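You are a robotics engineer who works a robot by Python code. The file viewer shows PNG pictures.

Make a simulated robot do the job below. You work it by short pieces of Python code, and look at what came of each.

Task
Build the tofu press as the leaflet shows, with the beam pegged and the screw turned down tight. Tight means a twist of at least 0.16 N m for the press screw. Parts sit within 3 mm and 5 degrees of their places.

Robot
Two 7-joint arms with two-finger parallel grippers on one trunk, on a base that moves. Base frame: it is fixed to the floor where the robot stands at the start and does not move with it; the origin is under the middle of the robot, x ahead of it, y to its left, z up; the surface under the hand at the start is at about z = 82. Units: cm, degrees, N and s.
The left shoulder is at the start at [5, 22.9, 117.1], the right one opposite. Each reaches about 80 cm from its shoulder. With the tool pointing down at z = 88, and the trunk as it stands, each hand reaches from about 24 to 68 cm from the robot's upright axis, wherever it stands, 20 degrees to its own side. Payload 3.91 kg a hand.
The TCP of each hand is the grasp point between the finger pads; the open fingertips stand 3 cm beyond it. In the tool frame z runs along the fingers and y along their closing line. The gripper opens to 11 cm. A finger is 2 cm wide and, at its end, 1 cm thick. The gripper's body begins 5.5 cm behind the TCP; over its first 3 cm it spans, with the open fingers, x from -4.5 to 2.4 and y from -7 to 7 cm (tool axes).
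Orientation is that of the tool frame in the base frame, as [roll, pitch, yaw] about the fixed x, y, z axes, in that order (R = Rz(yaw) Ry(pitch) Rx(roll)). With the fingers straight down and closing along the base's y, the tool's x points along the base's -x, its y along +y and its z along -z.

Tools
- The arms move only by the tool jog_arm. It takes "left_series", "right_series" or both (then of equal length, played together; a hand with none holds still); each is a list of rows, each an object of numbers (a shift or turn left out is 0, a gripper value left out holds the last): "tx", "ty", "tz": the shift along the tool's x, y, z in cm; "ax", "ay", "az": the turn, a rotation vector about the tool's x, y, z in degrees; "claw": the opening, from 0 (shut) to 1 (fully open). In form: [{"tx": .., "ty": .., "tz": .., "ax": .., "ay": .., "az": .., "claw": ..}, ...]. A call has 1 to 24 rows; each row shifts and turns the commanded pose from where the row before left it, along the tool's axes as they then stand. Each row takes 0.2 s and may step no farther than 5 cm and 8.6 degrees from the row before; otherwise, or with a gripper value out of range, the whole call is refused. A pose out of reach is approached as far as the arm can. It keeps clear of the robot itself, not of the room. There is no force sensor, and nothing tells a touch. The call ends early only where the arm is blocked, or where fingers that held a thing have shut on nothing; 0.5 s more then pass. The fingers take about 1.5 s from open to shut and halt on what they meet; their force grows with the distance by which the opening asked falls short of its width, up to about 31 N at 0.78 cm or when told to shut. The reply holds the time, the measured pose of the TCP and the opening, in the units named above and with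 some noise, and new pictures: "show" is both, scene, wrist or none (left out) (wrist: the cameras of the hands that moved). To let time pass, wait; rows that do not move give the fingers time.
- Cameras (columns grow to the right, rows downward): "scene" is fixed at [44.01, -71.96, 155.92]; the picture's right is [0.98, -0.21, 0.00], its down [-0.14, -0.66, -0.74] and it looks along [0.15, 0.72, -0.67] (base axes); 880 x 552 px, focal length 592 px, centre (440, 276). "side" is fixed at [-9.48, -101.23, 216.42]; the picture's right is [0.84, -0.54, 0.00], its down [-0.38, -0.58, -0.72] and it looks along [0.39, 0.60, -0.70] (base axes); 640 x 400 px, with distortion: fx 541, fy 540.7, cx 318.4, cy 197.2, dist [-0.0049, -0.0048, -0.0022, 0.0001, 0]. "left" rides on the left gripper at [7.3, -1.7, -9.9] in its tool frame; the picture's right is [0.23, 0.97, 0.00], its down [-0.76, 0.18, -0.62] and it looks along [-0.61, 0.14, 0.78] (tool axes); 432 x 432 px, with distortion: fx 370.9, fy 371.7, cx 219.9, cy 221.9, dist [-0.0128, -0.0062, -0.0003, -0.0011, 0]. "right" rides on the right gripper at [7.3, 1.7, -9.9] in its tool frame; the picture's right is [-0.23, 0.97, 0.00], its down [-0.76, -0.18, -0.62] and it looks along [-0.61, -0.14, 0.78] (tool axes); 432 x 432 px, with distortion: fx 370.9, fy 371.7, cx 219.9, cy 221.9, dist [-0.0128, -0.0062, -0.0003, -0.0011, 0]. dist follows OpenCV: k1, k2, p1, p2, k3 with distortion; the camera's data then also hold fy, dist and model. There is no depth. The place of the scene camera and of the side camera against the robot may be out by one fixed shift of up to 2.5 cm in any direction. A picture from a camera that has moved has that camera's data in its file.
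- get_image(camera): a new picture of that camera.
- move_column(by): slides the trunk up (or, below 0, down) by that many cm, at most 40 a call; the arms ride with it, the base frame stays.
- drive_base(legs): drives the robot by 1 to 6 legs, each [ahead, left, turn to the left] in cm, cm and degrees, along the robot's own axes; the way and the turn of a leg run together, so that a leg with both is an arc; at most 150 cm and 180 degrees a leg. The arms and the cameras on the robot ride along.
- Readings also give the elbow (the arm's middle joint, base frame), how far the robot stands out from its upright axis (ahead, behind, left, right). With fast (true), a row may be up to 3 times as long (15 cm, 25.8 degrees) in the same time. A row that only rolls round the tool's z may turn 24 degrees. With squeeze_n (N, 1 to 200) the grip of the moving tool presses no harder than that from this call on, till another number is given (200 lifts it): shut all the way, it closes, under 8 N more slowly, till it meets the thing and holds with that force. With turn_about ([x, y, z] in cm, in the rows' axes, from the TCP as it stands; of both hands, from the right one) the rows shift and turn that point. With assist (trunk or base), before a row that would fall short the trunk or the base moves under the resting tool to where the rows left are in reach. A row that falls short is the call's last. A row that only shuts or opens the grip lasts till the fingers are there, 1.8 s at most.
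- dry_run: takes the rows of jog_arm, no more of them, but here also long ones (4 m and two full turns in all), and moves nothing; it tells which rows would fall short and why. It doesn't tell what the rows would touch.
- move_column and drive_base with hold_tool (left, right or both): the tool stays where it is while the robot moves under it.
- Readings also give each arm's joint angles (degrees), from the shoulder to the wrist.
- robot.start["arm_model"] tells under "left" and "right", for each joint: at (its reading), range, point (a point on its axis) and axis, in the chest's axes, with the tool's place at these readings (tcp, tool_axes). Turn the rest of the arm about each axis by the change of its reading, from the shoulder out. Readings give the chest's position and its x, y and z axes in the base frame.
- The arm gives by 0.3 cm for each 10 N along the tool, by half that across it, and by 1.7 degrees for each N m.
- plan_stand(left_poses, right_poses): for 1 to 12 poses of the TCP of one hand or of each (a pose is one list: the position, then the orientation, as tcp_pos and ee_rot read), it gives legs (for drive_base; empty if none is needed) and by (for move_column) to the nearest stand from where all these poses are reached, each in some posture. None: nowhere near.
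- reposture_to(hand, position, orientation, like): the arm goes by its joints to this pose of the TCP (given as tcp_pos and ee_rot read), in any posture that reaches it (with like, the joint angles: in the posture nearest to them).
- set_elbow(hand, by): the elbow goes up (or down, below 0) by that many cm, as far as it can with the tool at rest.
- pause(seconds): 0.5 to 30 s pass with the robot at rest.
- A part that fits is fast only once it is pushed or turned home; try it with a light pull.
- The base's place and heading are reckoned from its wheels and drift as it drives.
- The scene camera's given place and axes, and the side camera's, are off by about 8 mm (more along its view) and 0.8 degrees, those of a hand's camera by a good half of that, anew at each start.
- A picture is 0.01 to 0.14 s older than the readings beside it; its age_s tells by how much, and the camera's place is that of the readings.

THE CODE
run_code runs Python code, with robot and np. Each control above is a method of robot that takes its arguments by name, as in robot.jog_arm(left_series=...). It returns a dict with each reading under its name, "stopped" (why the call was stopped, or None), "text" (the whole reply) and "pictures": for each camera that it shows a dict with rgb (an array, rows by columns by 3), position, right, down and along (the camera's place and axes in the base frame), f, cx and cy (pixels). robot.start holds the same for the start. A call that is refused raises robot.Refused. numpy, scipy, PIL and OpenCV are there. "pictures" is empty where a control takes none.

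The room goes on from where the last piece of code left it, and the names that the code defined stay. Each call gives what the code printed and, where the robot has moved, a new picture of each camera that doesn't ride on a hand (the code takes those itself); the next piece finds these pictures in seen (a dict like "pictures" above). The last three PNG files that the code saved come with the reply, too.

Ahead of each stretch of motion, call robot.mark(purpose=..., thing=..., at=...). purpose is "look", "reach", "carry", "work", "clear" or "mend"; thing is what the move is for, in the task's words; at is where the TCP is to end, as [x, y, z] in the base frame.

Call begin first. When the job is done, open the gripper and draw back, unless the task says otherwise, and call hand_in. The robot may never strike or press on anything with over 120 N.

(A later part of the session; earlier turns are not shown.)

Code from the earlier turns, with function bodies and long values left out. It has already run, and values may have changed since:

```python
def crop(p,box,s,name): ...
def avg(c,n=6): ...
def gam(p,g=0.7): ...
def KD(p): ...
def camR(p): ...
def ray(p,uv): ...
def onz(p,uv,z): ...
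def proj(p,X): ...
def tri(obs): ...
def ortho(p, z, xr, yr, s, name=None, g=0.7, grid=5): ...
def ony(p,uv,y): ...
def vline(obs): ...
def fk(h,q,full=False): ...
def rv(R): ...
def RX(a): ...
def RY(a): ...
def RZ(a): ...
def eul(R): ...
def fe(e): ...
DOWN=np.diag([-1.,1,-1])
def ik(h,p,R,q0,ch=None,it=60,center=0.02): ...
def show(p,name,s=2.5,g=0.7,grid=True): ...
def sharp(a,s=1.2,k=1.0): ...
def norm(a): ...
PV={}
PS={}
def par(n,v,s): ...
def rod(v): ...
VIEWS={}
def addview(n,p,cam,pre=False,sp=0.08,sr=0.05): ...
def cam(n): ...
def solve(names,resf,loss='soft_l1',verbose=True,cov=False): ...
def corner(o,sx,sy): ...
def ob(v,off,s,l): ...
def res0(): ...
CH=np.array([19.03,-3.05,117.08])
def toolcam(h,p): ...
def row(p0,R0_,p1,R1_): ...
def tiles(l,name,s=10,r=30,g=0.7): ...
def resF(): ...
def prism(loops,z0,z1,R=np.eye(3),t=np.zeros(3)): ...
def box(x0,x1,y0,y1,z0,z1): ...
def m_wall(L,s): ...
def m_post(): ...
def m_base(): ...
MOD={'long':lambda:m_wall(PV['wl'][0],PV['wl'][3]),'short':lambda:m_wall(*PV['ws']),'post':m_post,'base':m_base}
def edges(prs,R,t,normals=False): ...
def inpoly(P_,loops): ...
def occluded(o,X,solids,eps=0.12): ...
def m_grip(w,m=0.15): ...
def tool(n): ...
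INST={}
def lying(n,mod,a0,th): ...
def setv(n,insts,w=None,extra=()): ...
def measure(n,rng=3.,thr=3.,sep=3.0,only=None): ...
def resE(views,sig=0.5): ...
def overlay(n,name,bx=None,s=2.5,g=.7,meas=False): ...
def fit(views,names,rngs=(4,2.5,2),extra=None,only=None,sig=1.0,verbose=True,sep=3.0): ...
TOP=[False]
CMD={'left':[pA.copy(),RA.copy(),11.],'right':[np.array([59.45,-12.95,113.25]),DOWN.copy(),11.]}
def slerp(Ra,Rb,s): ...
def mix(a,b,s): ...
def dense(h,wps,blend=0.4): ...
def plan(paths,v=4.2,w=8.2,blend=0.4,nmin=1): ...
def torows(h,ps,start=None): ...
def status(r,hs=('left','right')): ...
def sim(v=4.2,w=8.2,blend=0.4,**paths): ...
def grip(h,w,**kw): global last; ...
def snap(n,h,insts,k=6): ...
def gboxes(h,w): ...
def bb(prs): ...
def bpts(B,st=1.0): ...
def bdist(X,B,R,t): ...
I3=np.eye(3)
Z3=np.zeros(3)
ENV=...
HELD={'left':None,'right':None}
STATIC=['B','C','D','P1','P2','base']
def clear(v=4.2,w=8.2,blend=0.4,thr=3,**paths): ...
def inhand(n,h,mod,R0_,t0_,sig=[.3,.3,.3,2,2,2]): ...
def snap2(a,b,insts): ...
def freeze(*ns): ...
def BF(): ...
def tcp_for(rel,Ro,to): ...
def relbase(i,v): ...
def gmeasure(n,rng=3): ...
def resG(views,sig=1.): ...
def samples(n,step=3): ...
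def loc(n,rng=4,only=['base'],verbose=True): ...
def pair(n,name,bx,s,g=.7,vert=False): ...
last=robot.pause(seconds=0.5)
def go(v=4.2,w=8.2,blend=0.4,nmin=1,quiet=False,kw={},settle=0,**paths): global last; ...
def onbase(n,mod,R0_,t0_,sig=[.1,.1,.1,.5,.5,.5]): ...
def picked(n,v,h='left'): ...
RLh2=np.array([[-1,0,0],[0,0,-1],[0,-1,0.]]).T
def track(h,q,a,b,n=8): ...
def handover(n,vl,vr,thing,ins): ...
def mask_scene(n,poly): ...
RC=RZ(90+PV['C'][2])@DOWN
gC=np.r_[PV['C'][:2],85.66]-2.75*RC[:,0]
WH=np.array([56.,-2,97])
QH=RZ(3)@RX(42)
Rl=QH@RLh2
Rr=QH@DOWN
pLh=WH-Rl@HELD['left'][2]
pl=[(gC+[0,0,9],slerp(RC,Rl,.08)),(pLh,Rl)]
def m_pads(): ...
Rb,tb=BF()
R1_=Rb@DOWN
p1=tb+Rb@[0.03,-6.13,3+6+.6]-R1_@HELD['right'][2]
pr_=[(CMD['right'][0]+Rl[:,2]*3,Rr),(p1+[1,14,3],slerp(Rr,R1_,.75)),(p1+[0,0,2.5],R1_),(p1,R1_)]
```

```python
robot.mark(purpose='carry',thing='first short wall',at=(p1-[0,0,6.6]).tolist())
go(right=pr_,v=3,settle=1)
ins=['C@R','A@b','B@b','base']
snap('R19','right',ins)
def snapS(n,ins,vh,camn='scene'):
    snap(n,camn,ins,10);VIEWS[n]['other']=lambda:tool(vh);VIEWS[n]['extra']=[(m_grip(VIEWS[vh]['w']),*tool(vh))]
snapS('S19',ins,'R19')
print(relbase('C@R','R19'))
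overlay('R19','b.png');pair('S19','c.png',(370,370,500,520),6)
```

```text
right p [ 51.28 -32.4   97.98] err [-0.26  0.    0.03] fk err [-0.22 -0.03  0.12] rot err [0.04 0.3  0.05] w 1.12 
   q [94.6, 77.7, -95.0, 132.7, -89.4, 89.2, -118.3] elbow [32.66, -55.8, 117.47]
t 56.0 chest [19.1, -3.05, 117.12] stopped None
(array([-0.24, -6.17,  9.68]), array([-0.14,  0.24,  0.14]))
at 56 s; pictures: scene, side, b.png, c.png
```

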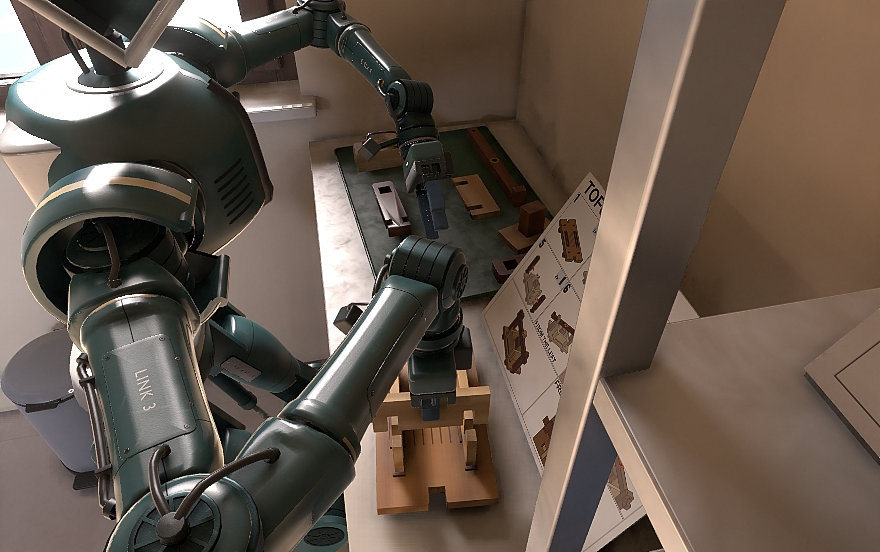

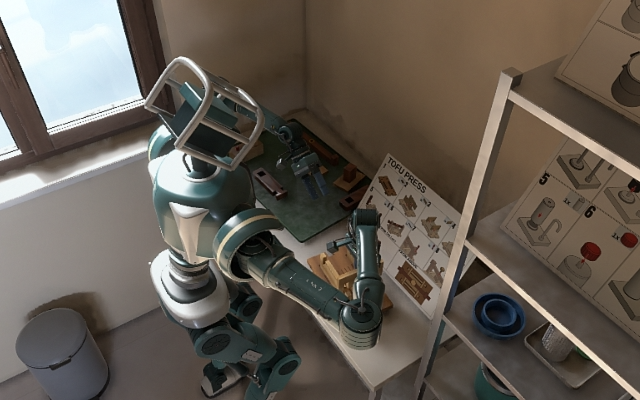

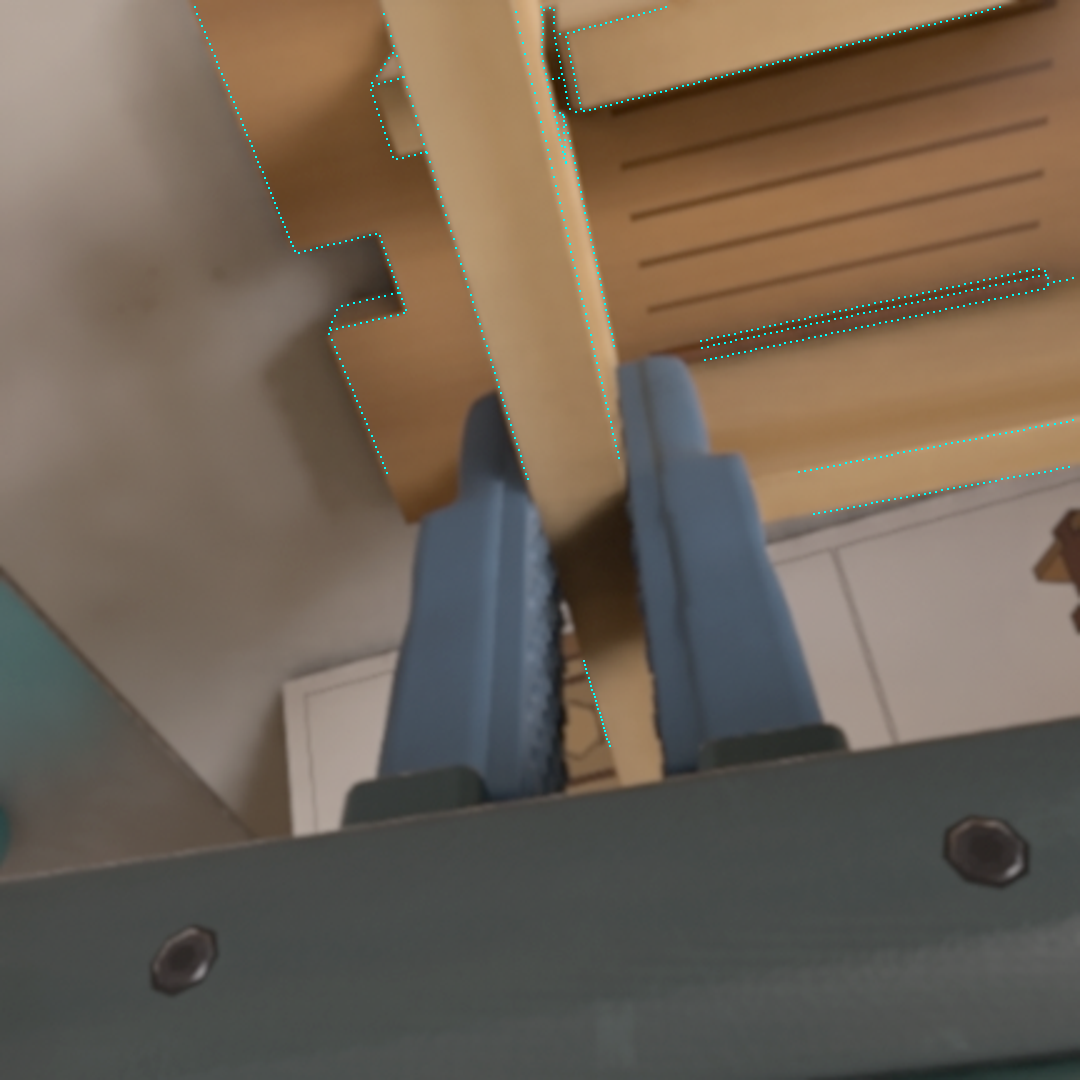

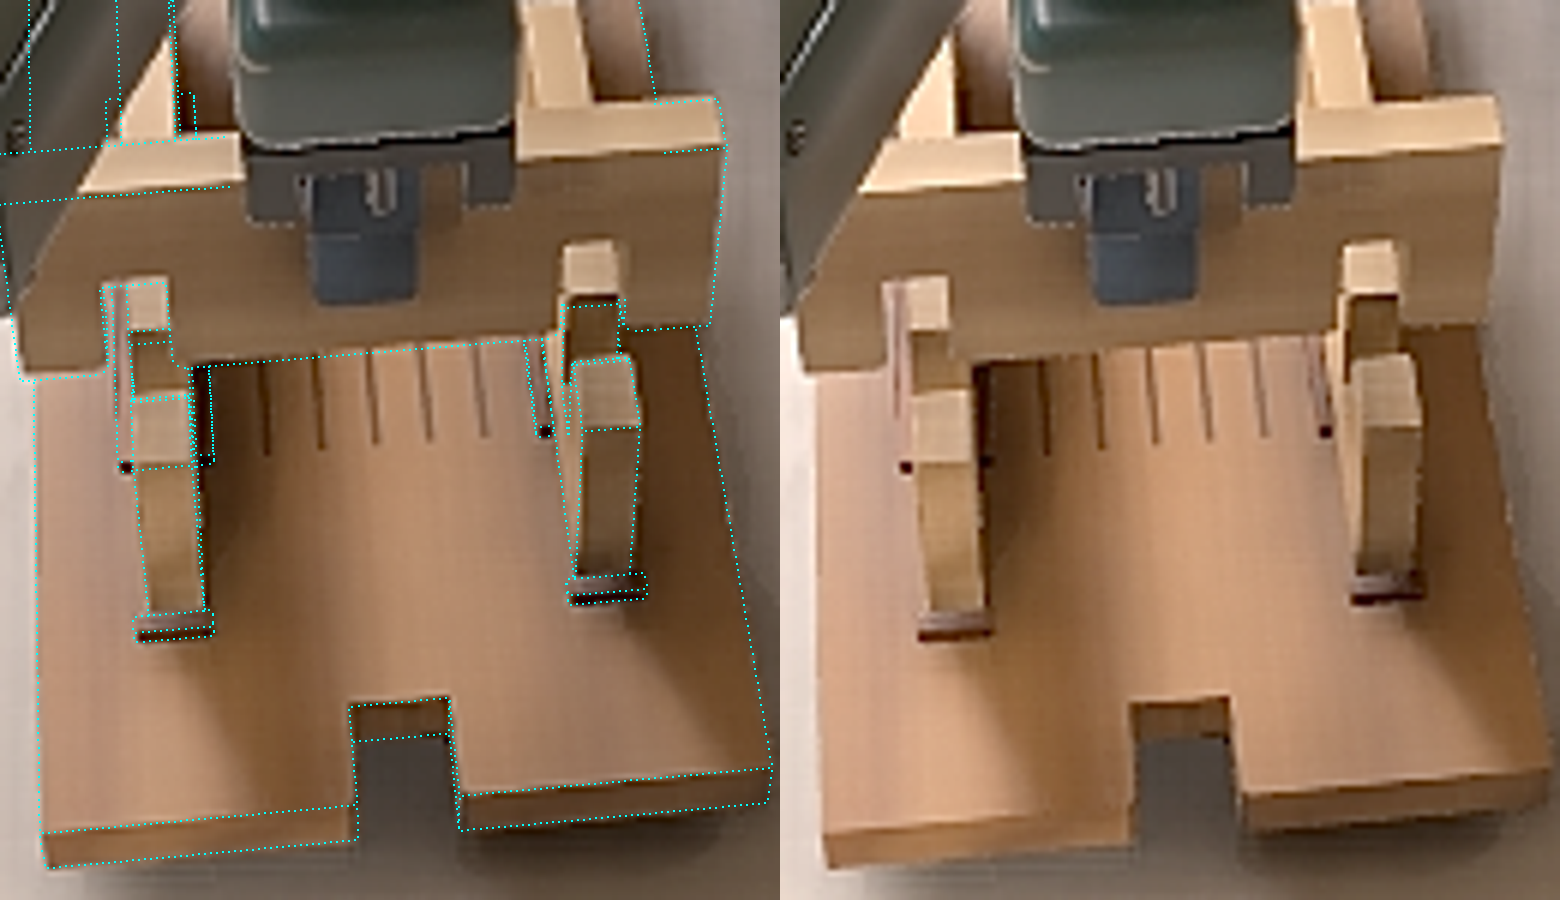

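```python
last=robot.pause(seconds=0.5);status(last,['right'])
snap('R19','right',ins);snapS('S19',ins,'R19')
mask_scene('S19',[(300,300),(470,300),(470,372),(402,372),(372,425),(340,470),(300,470)])
def fine(vh,vs,names,rngs=(4,2.5,2),sp=.12):
    for n in vh: gmeasure(n,4);PS['v_'+n][:3]=sp
    TOP[0]=True;fit(vh+vs,['v_'+n for n in vh]+names,extra=lambda:resG(vh,.5),rngs=rngs);TOP[0]=False
fine(['R19'],['S19'],['C@R','A@b','B@b']);print(relbase('C@R','R19'))
pair('S19','c.png',(370,370,500,520),6)
```

```text
right p [ 51.26 -32.39  97.96] err [-0.28  0.01  0.01] fk err [-0.22  0.01  0.11] rot err [0.02 0.2  0.15] w 1.12 
   q [94.6, 77.7, -95.0, 132.8, -89.5, 89.1, -118.3] elbow [32.31, -55.48, 117.46]
t 56.5 chest [19.08, -3.06, 117.12] stopped None
v_R19 [ 0.01  0.07  0.01 -0.07  0.06  0.01] +- [0.02 0.02 0.02 0.05 0.05 0.03]
C@R [ 0.03 -0.    0.01 -0.26 -0.22 -0.01] +- [0.03 0.01 0.03 0.08 0.22 0.06]
A@b [ 0.06  0.04 -0.    0.   -0.   -0.03] +- [0.01 0.01 0.   0.02 0.02 0.09]
B@b [-0.08  0.01 -0.    0.   -0.    0.37] +- [0.01 0.06 0.   0.02 0.02 0.16]
{'R19': (608, 0.44), 'S19': (254, 0.3)}
(array([-0.27, -6.08,  9.66]), array([0.08, 0.02, 0.19]))
at 56 s; pictures: scene, side, c.png
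```

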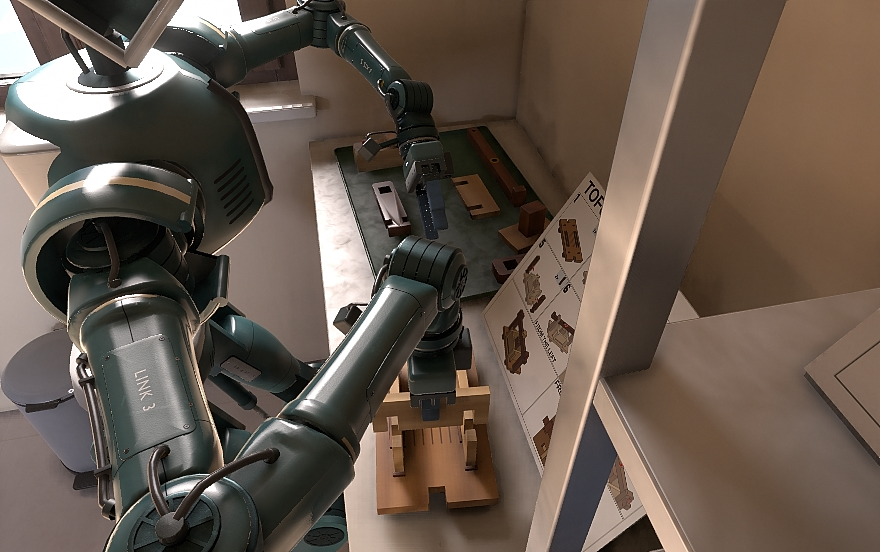

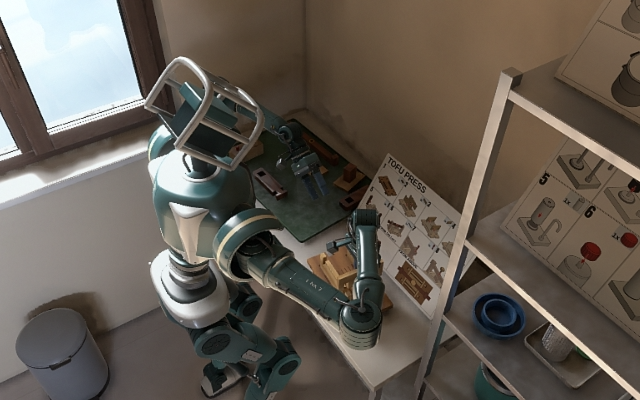

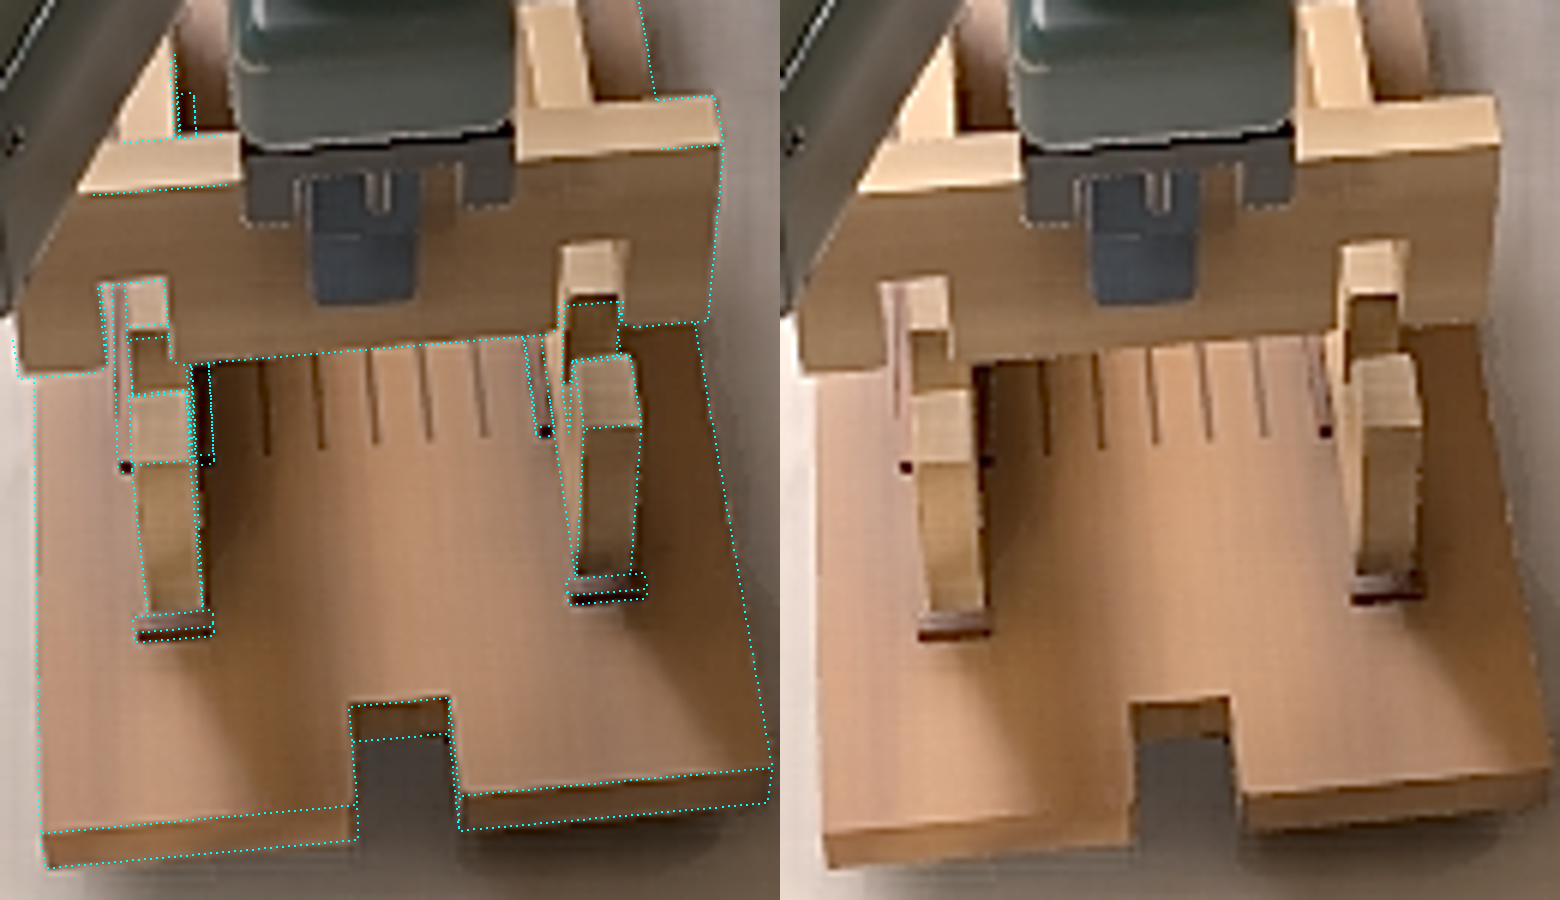

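```python
def act(h): return fk(h,last[h+'_joint angles'])[0]+CH
def resync(h,v):
    Rt,pt=tool(v);CMD[h][0]=pt.copy();CMD[h][1]=Rt.copy()
def push(h,p,R=None,v=0.7,step=1.0,tol=0.35,settle=1,first=None):
    # straight move in stretches; halts where the hand falls behind its aim
    p0=CMD[h][0].copy();R0_=CMD[h][1].copy();R=R0_ if R is None else R;L=np.linalg.norm(p-p0);d=(p-p0)/L;e0=act(h)-p0
    ss=list(np.arange(first or step,L-.3*step,step))+[L]
    for s in ss:
        go(**{h:[(p0+d*s,slerp(R0_,R,s/L))]},v=v,settle=settle,quiet=True);e=act(h)-CMD[h][0]-e0
        print(round(s,2),'lag',round(-e@d,2),e,np.degrees(rv(fe(last[h+'_ee_rot'])@CMD[h][1].T)))
        if -e@d>tol: return False
    return True
p2=CMD['right'][0]+Rb@[0.29,0,0];R2=RZ(-.15)@CMD['right'][1]
robot.mark(purpose='carry',thing='first short wall',at=(p2-[0,0,6.7]).tolist())
e0=act('right')-CMD['right'][0]
go(right=[(p2-[0,0,.3],R2),(p2-[0,0,1.4],R2)],v=.6,settle=1)
if (act('right')-CMD['right'][0]-e0)[2]<.3: push('right',p2-[0,0,6.7],step=2.9,v=1.0)
snap('R20','right',ins);snapS('S20',ins,'R20');print(relbase('C@R','R20'))
overlay('R20','b.png');pair('S20','c.png',(370,370,500,520),6)
```

```text
right p [ 51.8  -32.49  96.69] err [-0.03 -0.05  0.14] fk err [-0.09  0.03  0.15] rot err [0.02 0.2  0.2 ] w 1.12 
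   q [92.7, 77.1, -96.0, 131.9, -91.7, 87.2, -118.5] elbow [32.81, -55.92, 117.16]
t 57.6 chest [19.08, -3.06, 117.12] stopped None
2.9 lag 0.05 [ 0.02 -0.03  0.05] [0.04 0.3  0.3 ]
5.3 lag 0.02 [ 0.01 -0.01  0.02] [0.02 0.2  0.2 ]
(array([ 0.15, -6.12,  3.01]), array([ 0.14, -0.11,  0.16]))
at 60 s; pictures: scene, side, b.png, c.png
```

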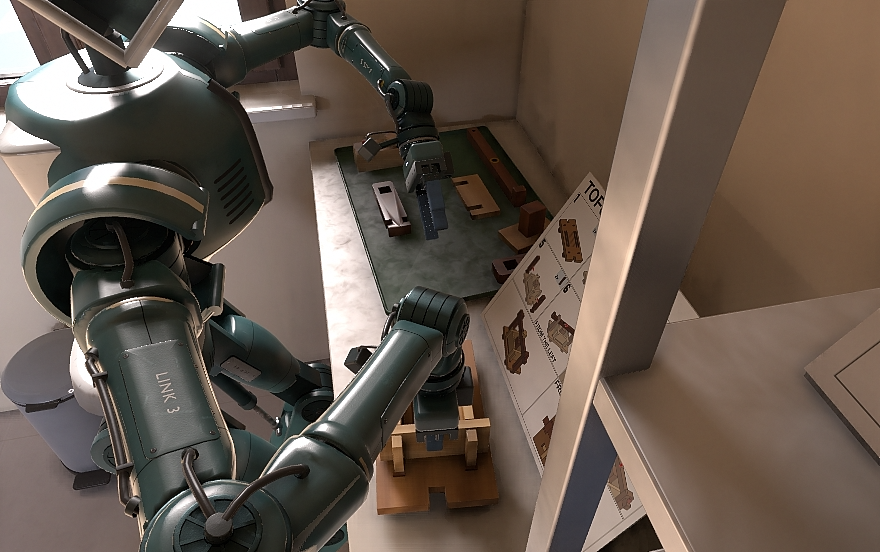

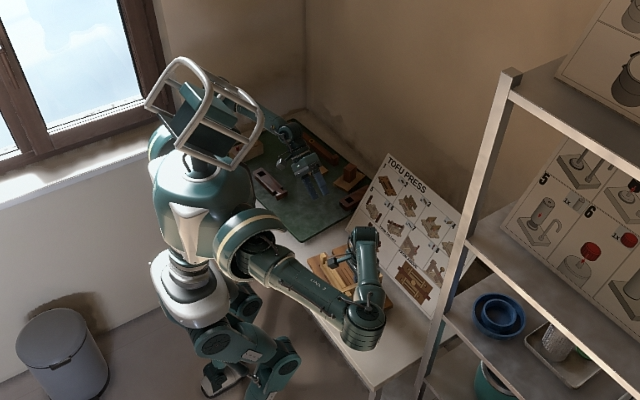

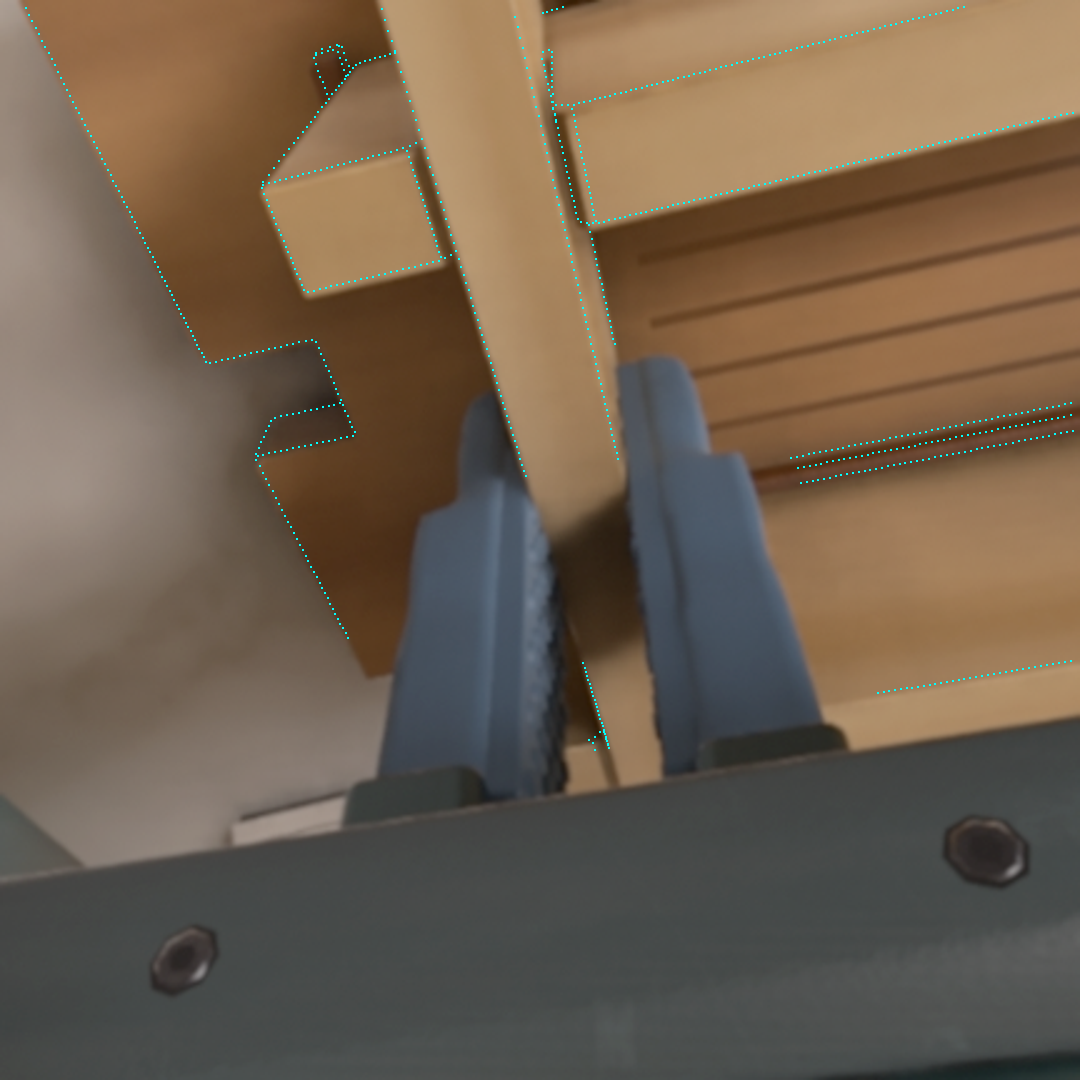

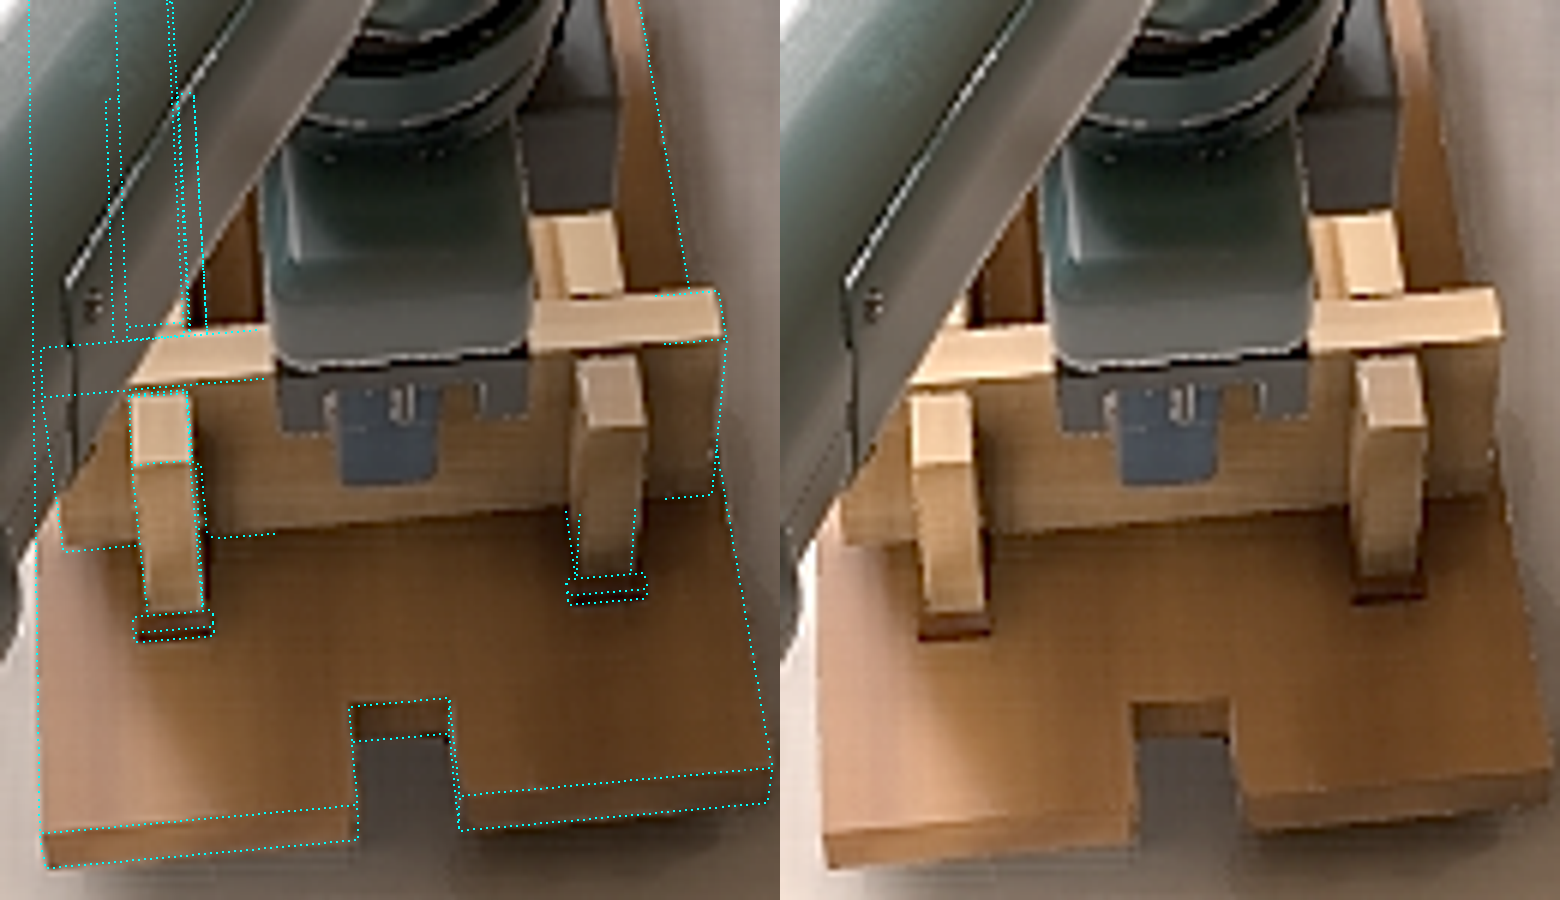

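```python
robot.mark(purpose='work',thing='first short wall',at=(CMD['right'][0]-[0,0,.25]).tolist())
push('right',CMD['right'][0]+[-0.05,0,-.25],v=.3)
onbase('C@b','short',np.round(Rb.T@INST['C@R'][1]('R20')[0]),[0,-6.1,3],[.1,.1,.005,.02,.02,.4]);STATIC.append('C@b')
robot.mark(purpose='clear',thing='first short wall',at=(CMD['right'][0]+[0,0,7]).tolist())
grip('right',3.5);HELD['right']=None
go(right=[(CMD['right'][0]+[0,0,7],)])
RD=RZ(90+PV['D'][2])@DOWN;gD=np.r_[PV['D'][:2],85.66]-2.75*RD[:,0]
pl=[(gD+[0,0,10],RD,7.3),(gD+[0,0,6],RD,7.3)]
clear(left=pl+[(gD,)]);sim(left=pl+[(gD,)])
robot.mark(purpose='reach',thing='second short wall',at=gD.tolist())
go(left=pl,settle=1)
snap('L21','left',['D','P1','P2']);overlay('L21','a.png')
```

```text
0.25 lag 0.08 [ 0.04 -0.05  0.07] [-0.11 -0.09  0.3 ]
right p [ 51.72 -32.45  90.98] err [-0.06 -0.01 -0.02] fk err [-0.08  0.03  0.1 ] rot err [-0.02 -0.2  -0.3 ] w 3.55 
   q [85.0, 75.9, -100.0, 130.4, -100.8, 79.6, -117.2] elbow [33.33, -55.45, 115.79]
t 61.7 chest [19.08, -3.06, 117.12] stopped None
right p [ 51.65 -32.4   98.02] err [-0.13  0.04  0.02] fk err [-0.08  0.05 -0.16] rot err [-0.02 -0.2  -0.3 ] w 3.55 
   q [94.3, 77.2, -95.2, 132.2, -90.1, 88.7, -117.9] elbow [33.05, -55.6, 117.65]
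t 63.0 chest [19.0, -3.05, 117.22] stopped None
clearance {('left', 'beam'): (0.4, '31/31'), ('left', 'tray'): (0.21, '31/31'), ('left', 'D'): (0.65, '30/31')}
rows 16
left end [  86.   46. -107.   76.  -88.   70.  -56.] min [  86.   46. -107.   76.  -88.   39. -113.] max [ 97.  57. -97. 119. -78.  79. -55.] err 0.0 elbow [ 46.76  40.9  114.82]
every row is in reach
left p [72.46 28.78 91.66] err [0.18 0.09 0.  ] fk err [ 0.02  0.08 -0.1 ] rot err [-0.02  0.2   0.32] w 7.4 
   q [97.4, 47.0, -114.1, 79.1, -81.1, 72.9, -55.3] elbow [46.57, 41.26, 119.22]
t 66.4 chest [19.12, -3.05, 117.08] stopped None
at 66 s; pictures: scene, side, a.png
```

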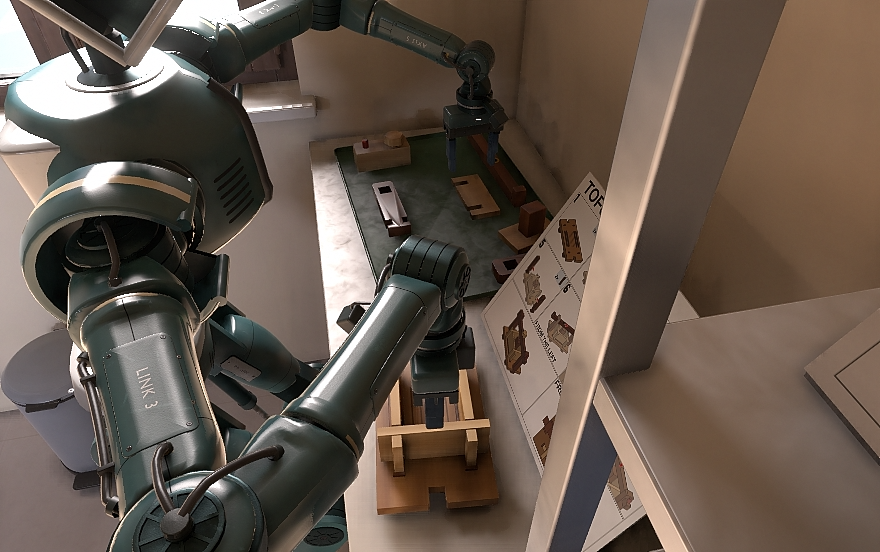

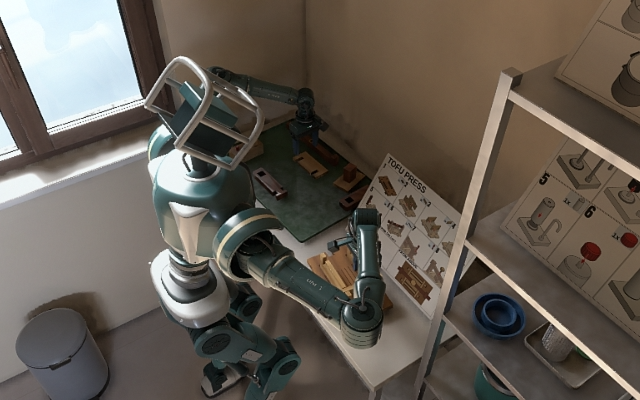

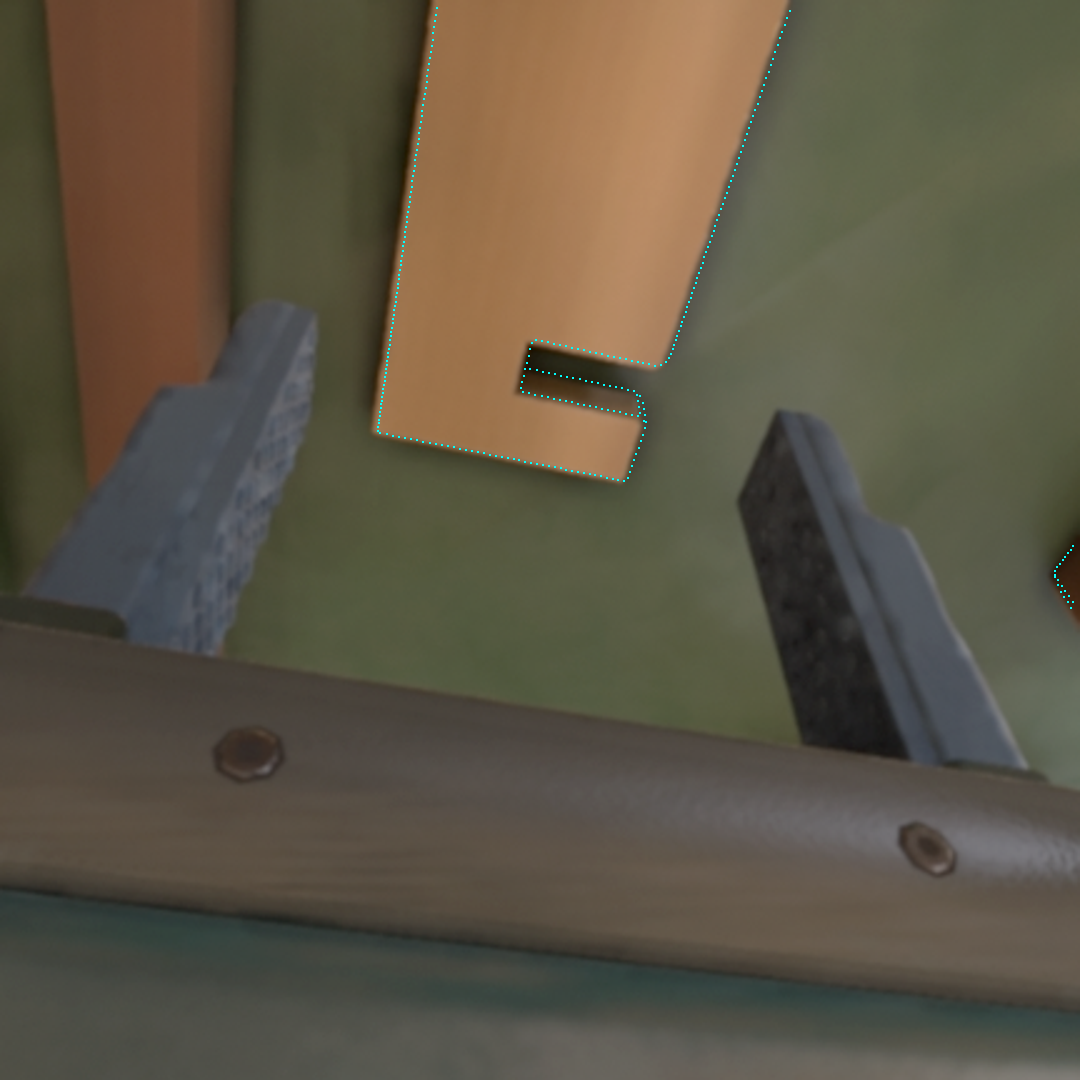

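```python
def circ(x,y,r,n=12,cw=False):
    a=np.arange(n)*2*np.pi/n*(-1 if cw else 1);return np.c_[x+r*np.cos(a),y+r*np.sin(a)]
par('bm',[2.2,2.2,15.5,13.1,15.2,2.2,2.2,13.8],[.2,.2,1,.5,.5,.6,.4,.6]) # w,h,tip,head in,head out,head height,head w,peg hole
def m_beam():
    w,h,tp,hi,ho,hh,hw,ph=PV['bm']
    return [box(-hi,tp,-w/2,w/2,-h/2,h/2),box(-ho,-hi,-hw/2,hw/2,-h/2,h/2+hh)]
par('ld',[10.6,7.6,1.2,4,3,5.5],[.5,.5,.3,.5,.5,1])
def m_lid():
    a,b,t,c,d,h=PV['ld'];return [box(-a/2,a/2,-b/2,b/2,0,t),box(-c/2,c/2,-d/2,d/2,t,t+h)]
MOD['beam']=m_beam;MOD['lid']=m_lid
par('BM',[79,35,4],[3,3,4]);lying('BM','beam',90,lambda:PV['bm'][1]);par('LD',[80,12,22],[3,3,8]);lying('LD','lid',0,lambda:0)
POB=[]
def pob(v,off,s,l):
    for i,f,u,w in l: POB.append((v,i,f,np.array([off[0]+u/s-.5,off[1]+w/s-.5])))
def resP(sel=None,sig=.7):
    o=[];cs={}
    for v,i,f,uv in POB:
        if sel is None or i in sel:
            if v not in cs: cs[v]=cam(v)
            R,t=INST[i][1](v);o.append((proj(cs[v],R@np.array(f(),float)+t)-uv)/sig)
    return np.concatenate(o)
b=lambda i:PV['bm'][i];l=lambda i:PV['ld'][i]
def LP(sx,sy): return lambda:(sx*PV['ld'][0]/2,sy*PV['ld'][1]/2,PV['ld'][2])
def LB(sx,sy,k): return lambda:(sx*PV['ld'][3]/2,sy*PV['ld'][4]/2,PV['ld'][2]+k*PV['ld'][5])
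def BH(i,sy,k): return lambda:(-PV['bm'][i],sy*PV['bm'][6]/2,PV['bm'][1]/2+PV['bm'][5] if k else -PV['bm'][1]/2)
def BT(sy): return lambda:(PV['bm'][2],sy*PV['bm'][0]/2,PV['bm'][1]/2)
RING=lambda:(0,0,PV['bm'][1]/2);PH=lambda:(PV['bm'][7],0,PV['bm'][1]/2)
pob('S0',(325,110),5,[('BM',RING,848,251),('BM',PH,743,103),('BM',BT(1),710,93),('BM',BT(-1),760,88),('BM',BH(3,1,1),940,385),('BM',BH(3,-1,1),995,377),('BM',BH(4,-1,1),1007,402),('BM',BH(4,1,1),950,411),('BM',BH(4,1,0),948,487),
 ('LD',LP(-1,1),866,602),('LD',LP(-1,-1),967,703),('LD',LB(-1,1,1),975,482),('LD',LB(1,1,1),1062,451),('LD',LB(1,-1,1),1108,489),('LD',LB(-1,-1,1),1020,521),('LD',LB(-1,1,0),966,600),('LD',LB(-1,-1,0),1012,640)])
pob('L1',(20,30),4,[('BM',RING,1054,988),('BM',BH(4,1,1),672,957),('BM',BH(3,1,1),728,960),('BM',BH(4,1,0),681,893),('LD',LP(-1,-1),295,766),('LD',LP(-1,1),488,750),('LD',LP(1,1),541,962),('LD',LB(-1,-1,0),375,836),('LD',LB(-1,1,0),450,832)])
solve(['bm','BM','ld','LD'],resP);print(resP().round(1))
for n in ['S0','L1','L21','R0','R13','R18']: VIEWS[n]['insts']+=['BM','LD']
overlay('S0','a.png',(455,115,565,265),7);overlay('L21','b.png',(0,0,200,280),3.5);overlay('R13','c.png',(200,190,320,310),7)
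```

```text
bm [ 2.31  2.29 15.39 13.09 15.02  1.59  2.35 14.08] +- [0.16 0.12 0.29 0.15 0.14 0.15 0.14 0.31]
BM [79.55 35.9   4.69] +- [0.08 0.12 0.33]
ld [10.56  6.92  1.36  3.81  2.83  5.71] +- [0.15 0.12 0.07 0.13 0.1  0.11]
LD [79.67 11.18 17.46] +- [0.06 0.06 0.62]
[ 0.2  0.6  0.3  0.1  0.6  0.3 -0.7 -0.3 -0.7  0.5 -1.1  0.   0.8  0.2  1.6  0.4 -0.   1.2 -0.8 -0.3  0.  -0.6  1.1 -0.2 -0.1  0.2 -0.1  0.3  1.1
 -0.1 -0.1  0.7 -0.9  0.7  0.4 -0.2  1.2  0.5 -0.3  1.2  0.2 -2.4 -0.4  0.  -0.3  1.4  0.6  0.5  0.  -0.6  0.4 -0.8]
at 66 s; pictures: a.png, b.png, c.png
```

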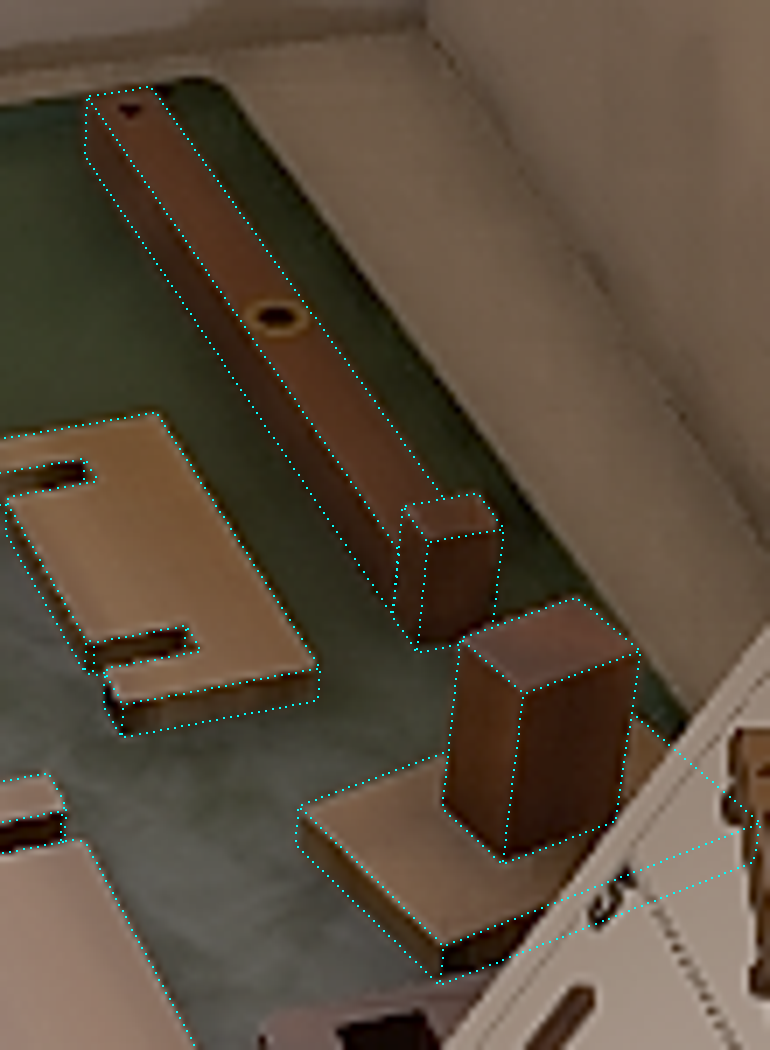

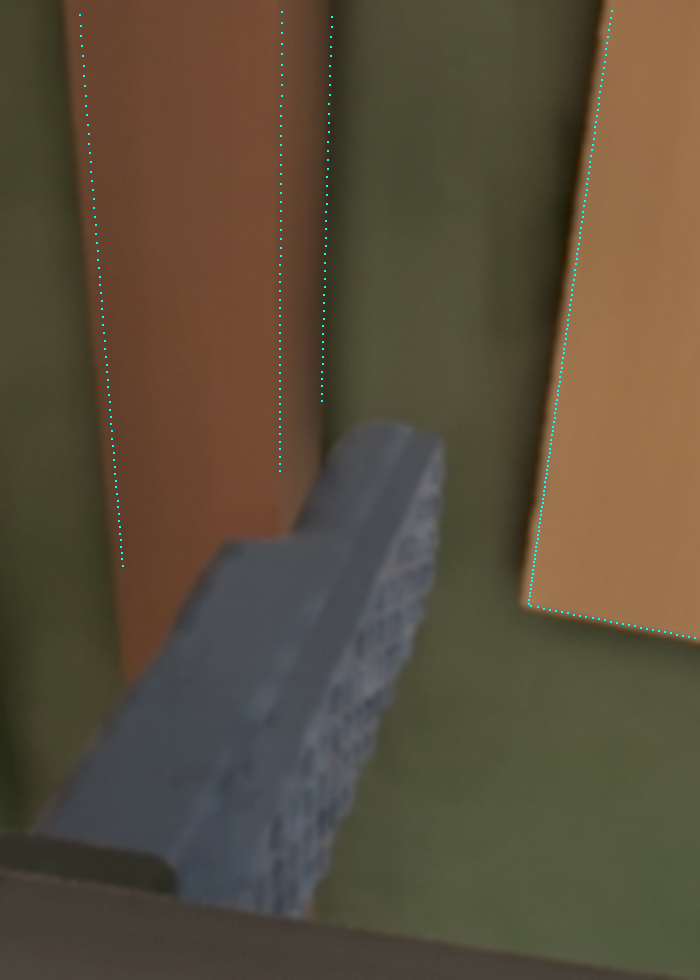

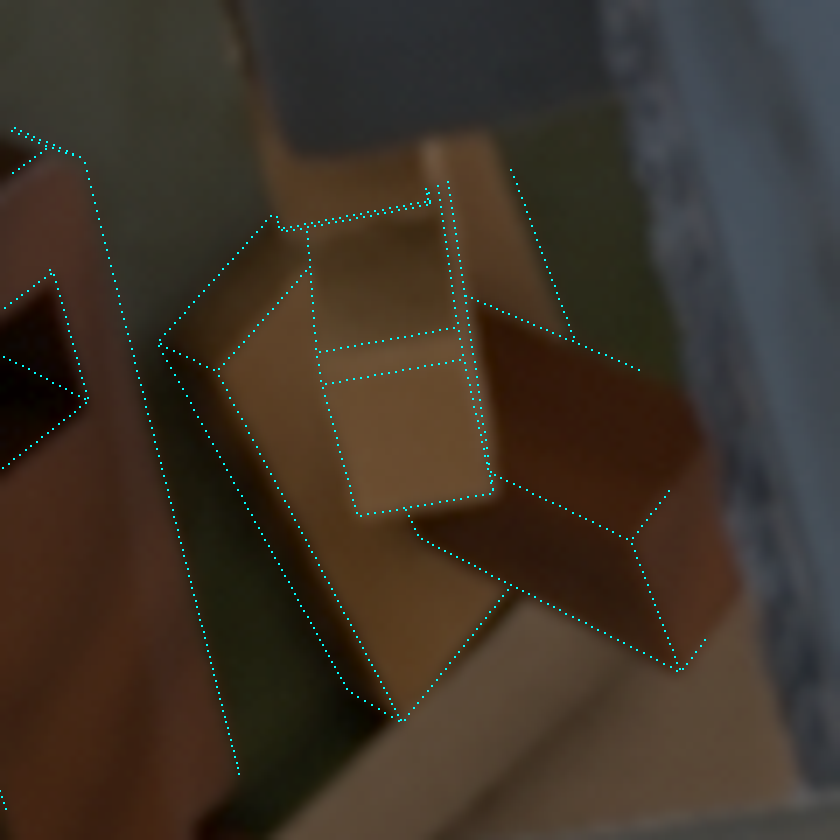

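```python
ENV.pop('beam');ENV.pop('lid');STATIC+=['BM','LD']
clear(left=[(gD,)])
go(left=[(gD,)],v=2);grip('left',0);assert 5.7<last['left_width']<6.1
picked('D','L22')
pLh=WH-Rl@HELD['left'][2]
pl=[(gD+[-1,0,9],slerp(RD,Rl,.08)),(pLh,Rl)]
pr_=[(CMD['right'][0]+[1,5,3],slerp(CMD['right'][1],Rr,.2),3.5),(WH+QH@[0,0,3.2+6],Rr,3.5)]
clear(left=pl,right=pr_);sim(left=pl,right=pr_)
robot.mark(purpose='carry',thing='second short wall',at=pLh.tolist())
go(left=pl,right=pr_,settle=1)
snap2('L23','R23',['D@L','P2','base','LD','P1'])
overlay('L23','a.png');overlay('R23','b.png')
```

```text
clearance {('left', 'D'): (0.65, '4/5'), ('left', 'BM'): (1.46, '5/5'), ('left', 'tray'): (0.21, '5/5')}
left p [72.33 28.69 85.66] err [ 0.05 -0.    0.  ] fk err [-0.04  0.04 -0.1 ] rot err [-0.1  -0.01  0.02] w 7.4 
   q [90.3, 45.0, -114.7, 75.7, -83.3, 66.4, -55.9] elbow [47.12, 40.72, 116.34]
t 67.9 chest [19.12, -3.05, 117.08] stopped None
left p [72.34 28.68 85.67] err [ 0.06 -0.01  0.01] fk err [-0.01  0.1  -0.09] rot err [0.09 0.11 0.12] w 5.9 
   q [90.3, 45.0, -114.7, 75.6, -83.3, 66.4, -55.9] elbow [47.12, 40.72, 116.34]
t 68.9 chest [19.12, -3.06, 117.08] stopped None
D@L [-0.12 -0.04  0.02 -0.14  0.29 -0.28] +- [0.01 0.   0.01 0.16 0.11 0.06]
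{'L22': (256, 0.3)}
('short', array([[-1.  ,  0.  , -0.01],
       [ 0.  ,  1.  , -0.  ],
       [ 0.01, -0.  , -1.  ]]), array([ 2.67, -0.02,  2.59]))
clearance {('left:held', 'tray'): (0.98, '1/28'), ('left', 'tray'): (1.2, '1/28'), ('left', 'BM'): (2.61, '1/28'), ('left', 'right'): (1.77, '28/28'), ('right', 'left'): (1.77, '28/28')}
rows 15
left end [  82.   48.  -92.  118.  -79.   40. -116.] min [  82.   47. -113.   79.  -85.   40. -116.] max [ 98.  58. -92. 119. -79.  71. -57.] err 0.0 elbow [ 45.93  41.67 114.04]
right end [  85.   50.  -83.  121.  -73.   56. -117.] min [  85.   50.  -94.  121.  -88.   56. -118.] max [  96.   76.  -83.  132.  -73.   88. -115.] err 0.0 elbow [ 45.38 -48.48 115.61]
every row is in reach
left p [58.59  0.19 98.86] err [0.02 0.11 0.14] fk err [0.06 0.13 0.05] rot err [-0.1  -0.01  0.3 ] w 5.9 
   q [87.8, 48.2, -98.4, 118.4, -76.2, 36.7, -117.1] elbow [46.25, 41.64, 115.91]
right p [ 56.36  -8.22 103.99] err [ 0.04 -0.07  0.15] fk err [ 0.03 -0.11  0.03] rot err [ 0.09  0.11 -0.1 ] w 3.55 
   q [87.1, 50.5, -84.9, 121.4, -72.1, 54.8, -117.3] elbow [45.19, -48.62, 116.32]
t 72.5 chest [19.12, -3.07, 117.07] stopped None
at 72 s; pictures: scene, side, a.png, b.png
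```

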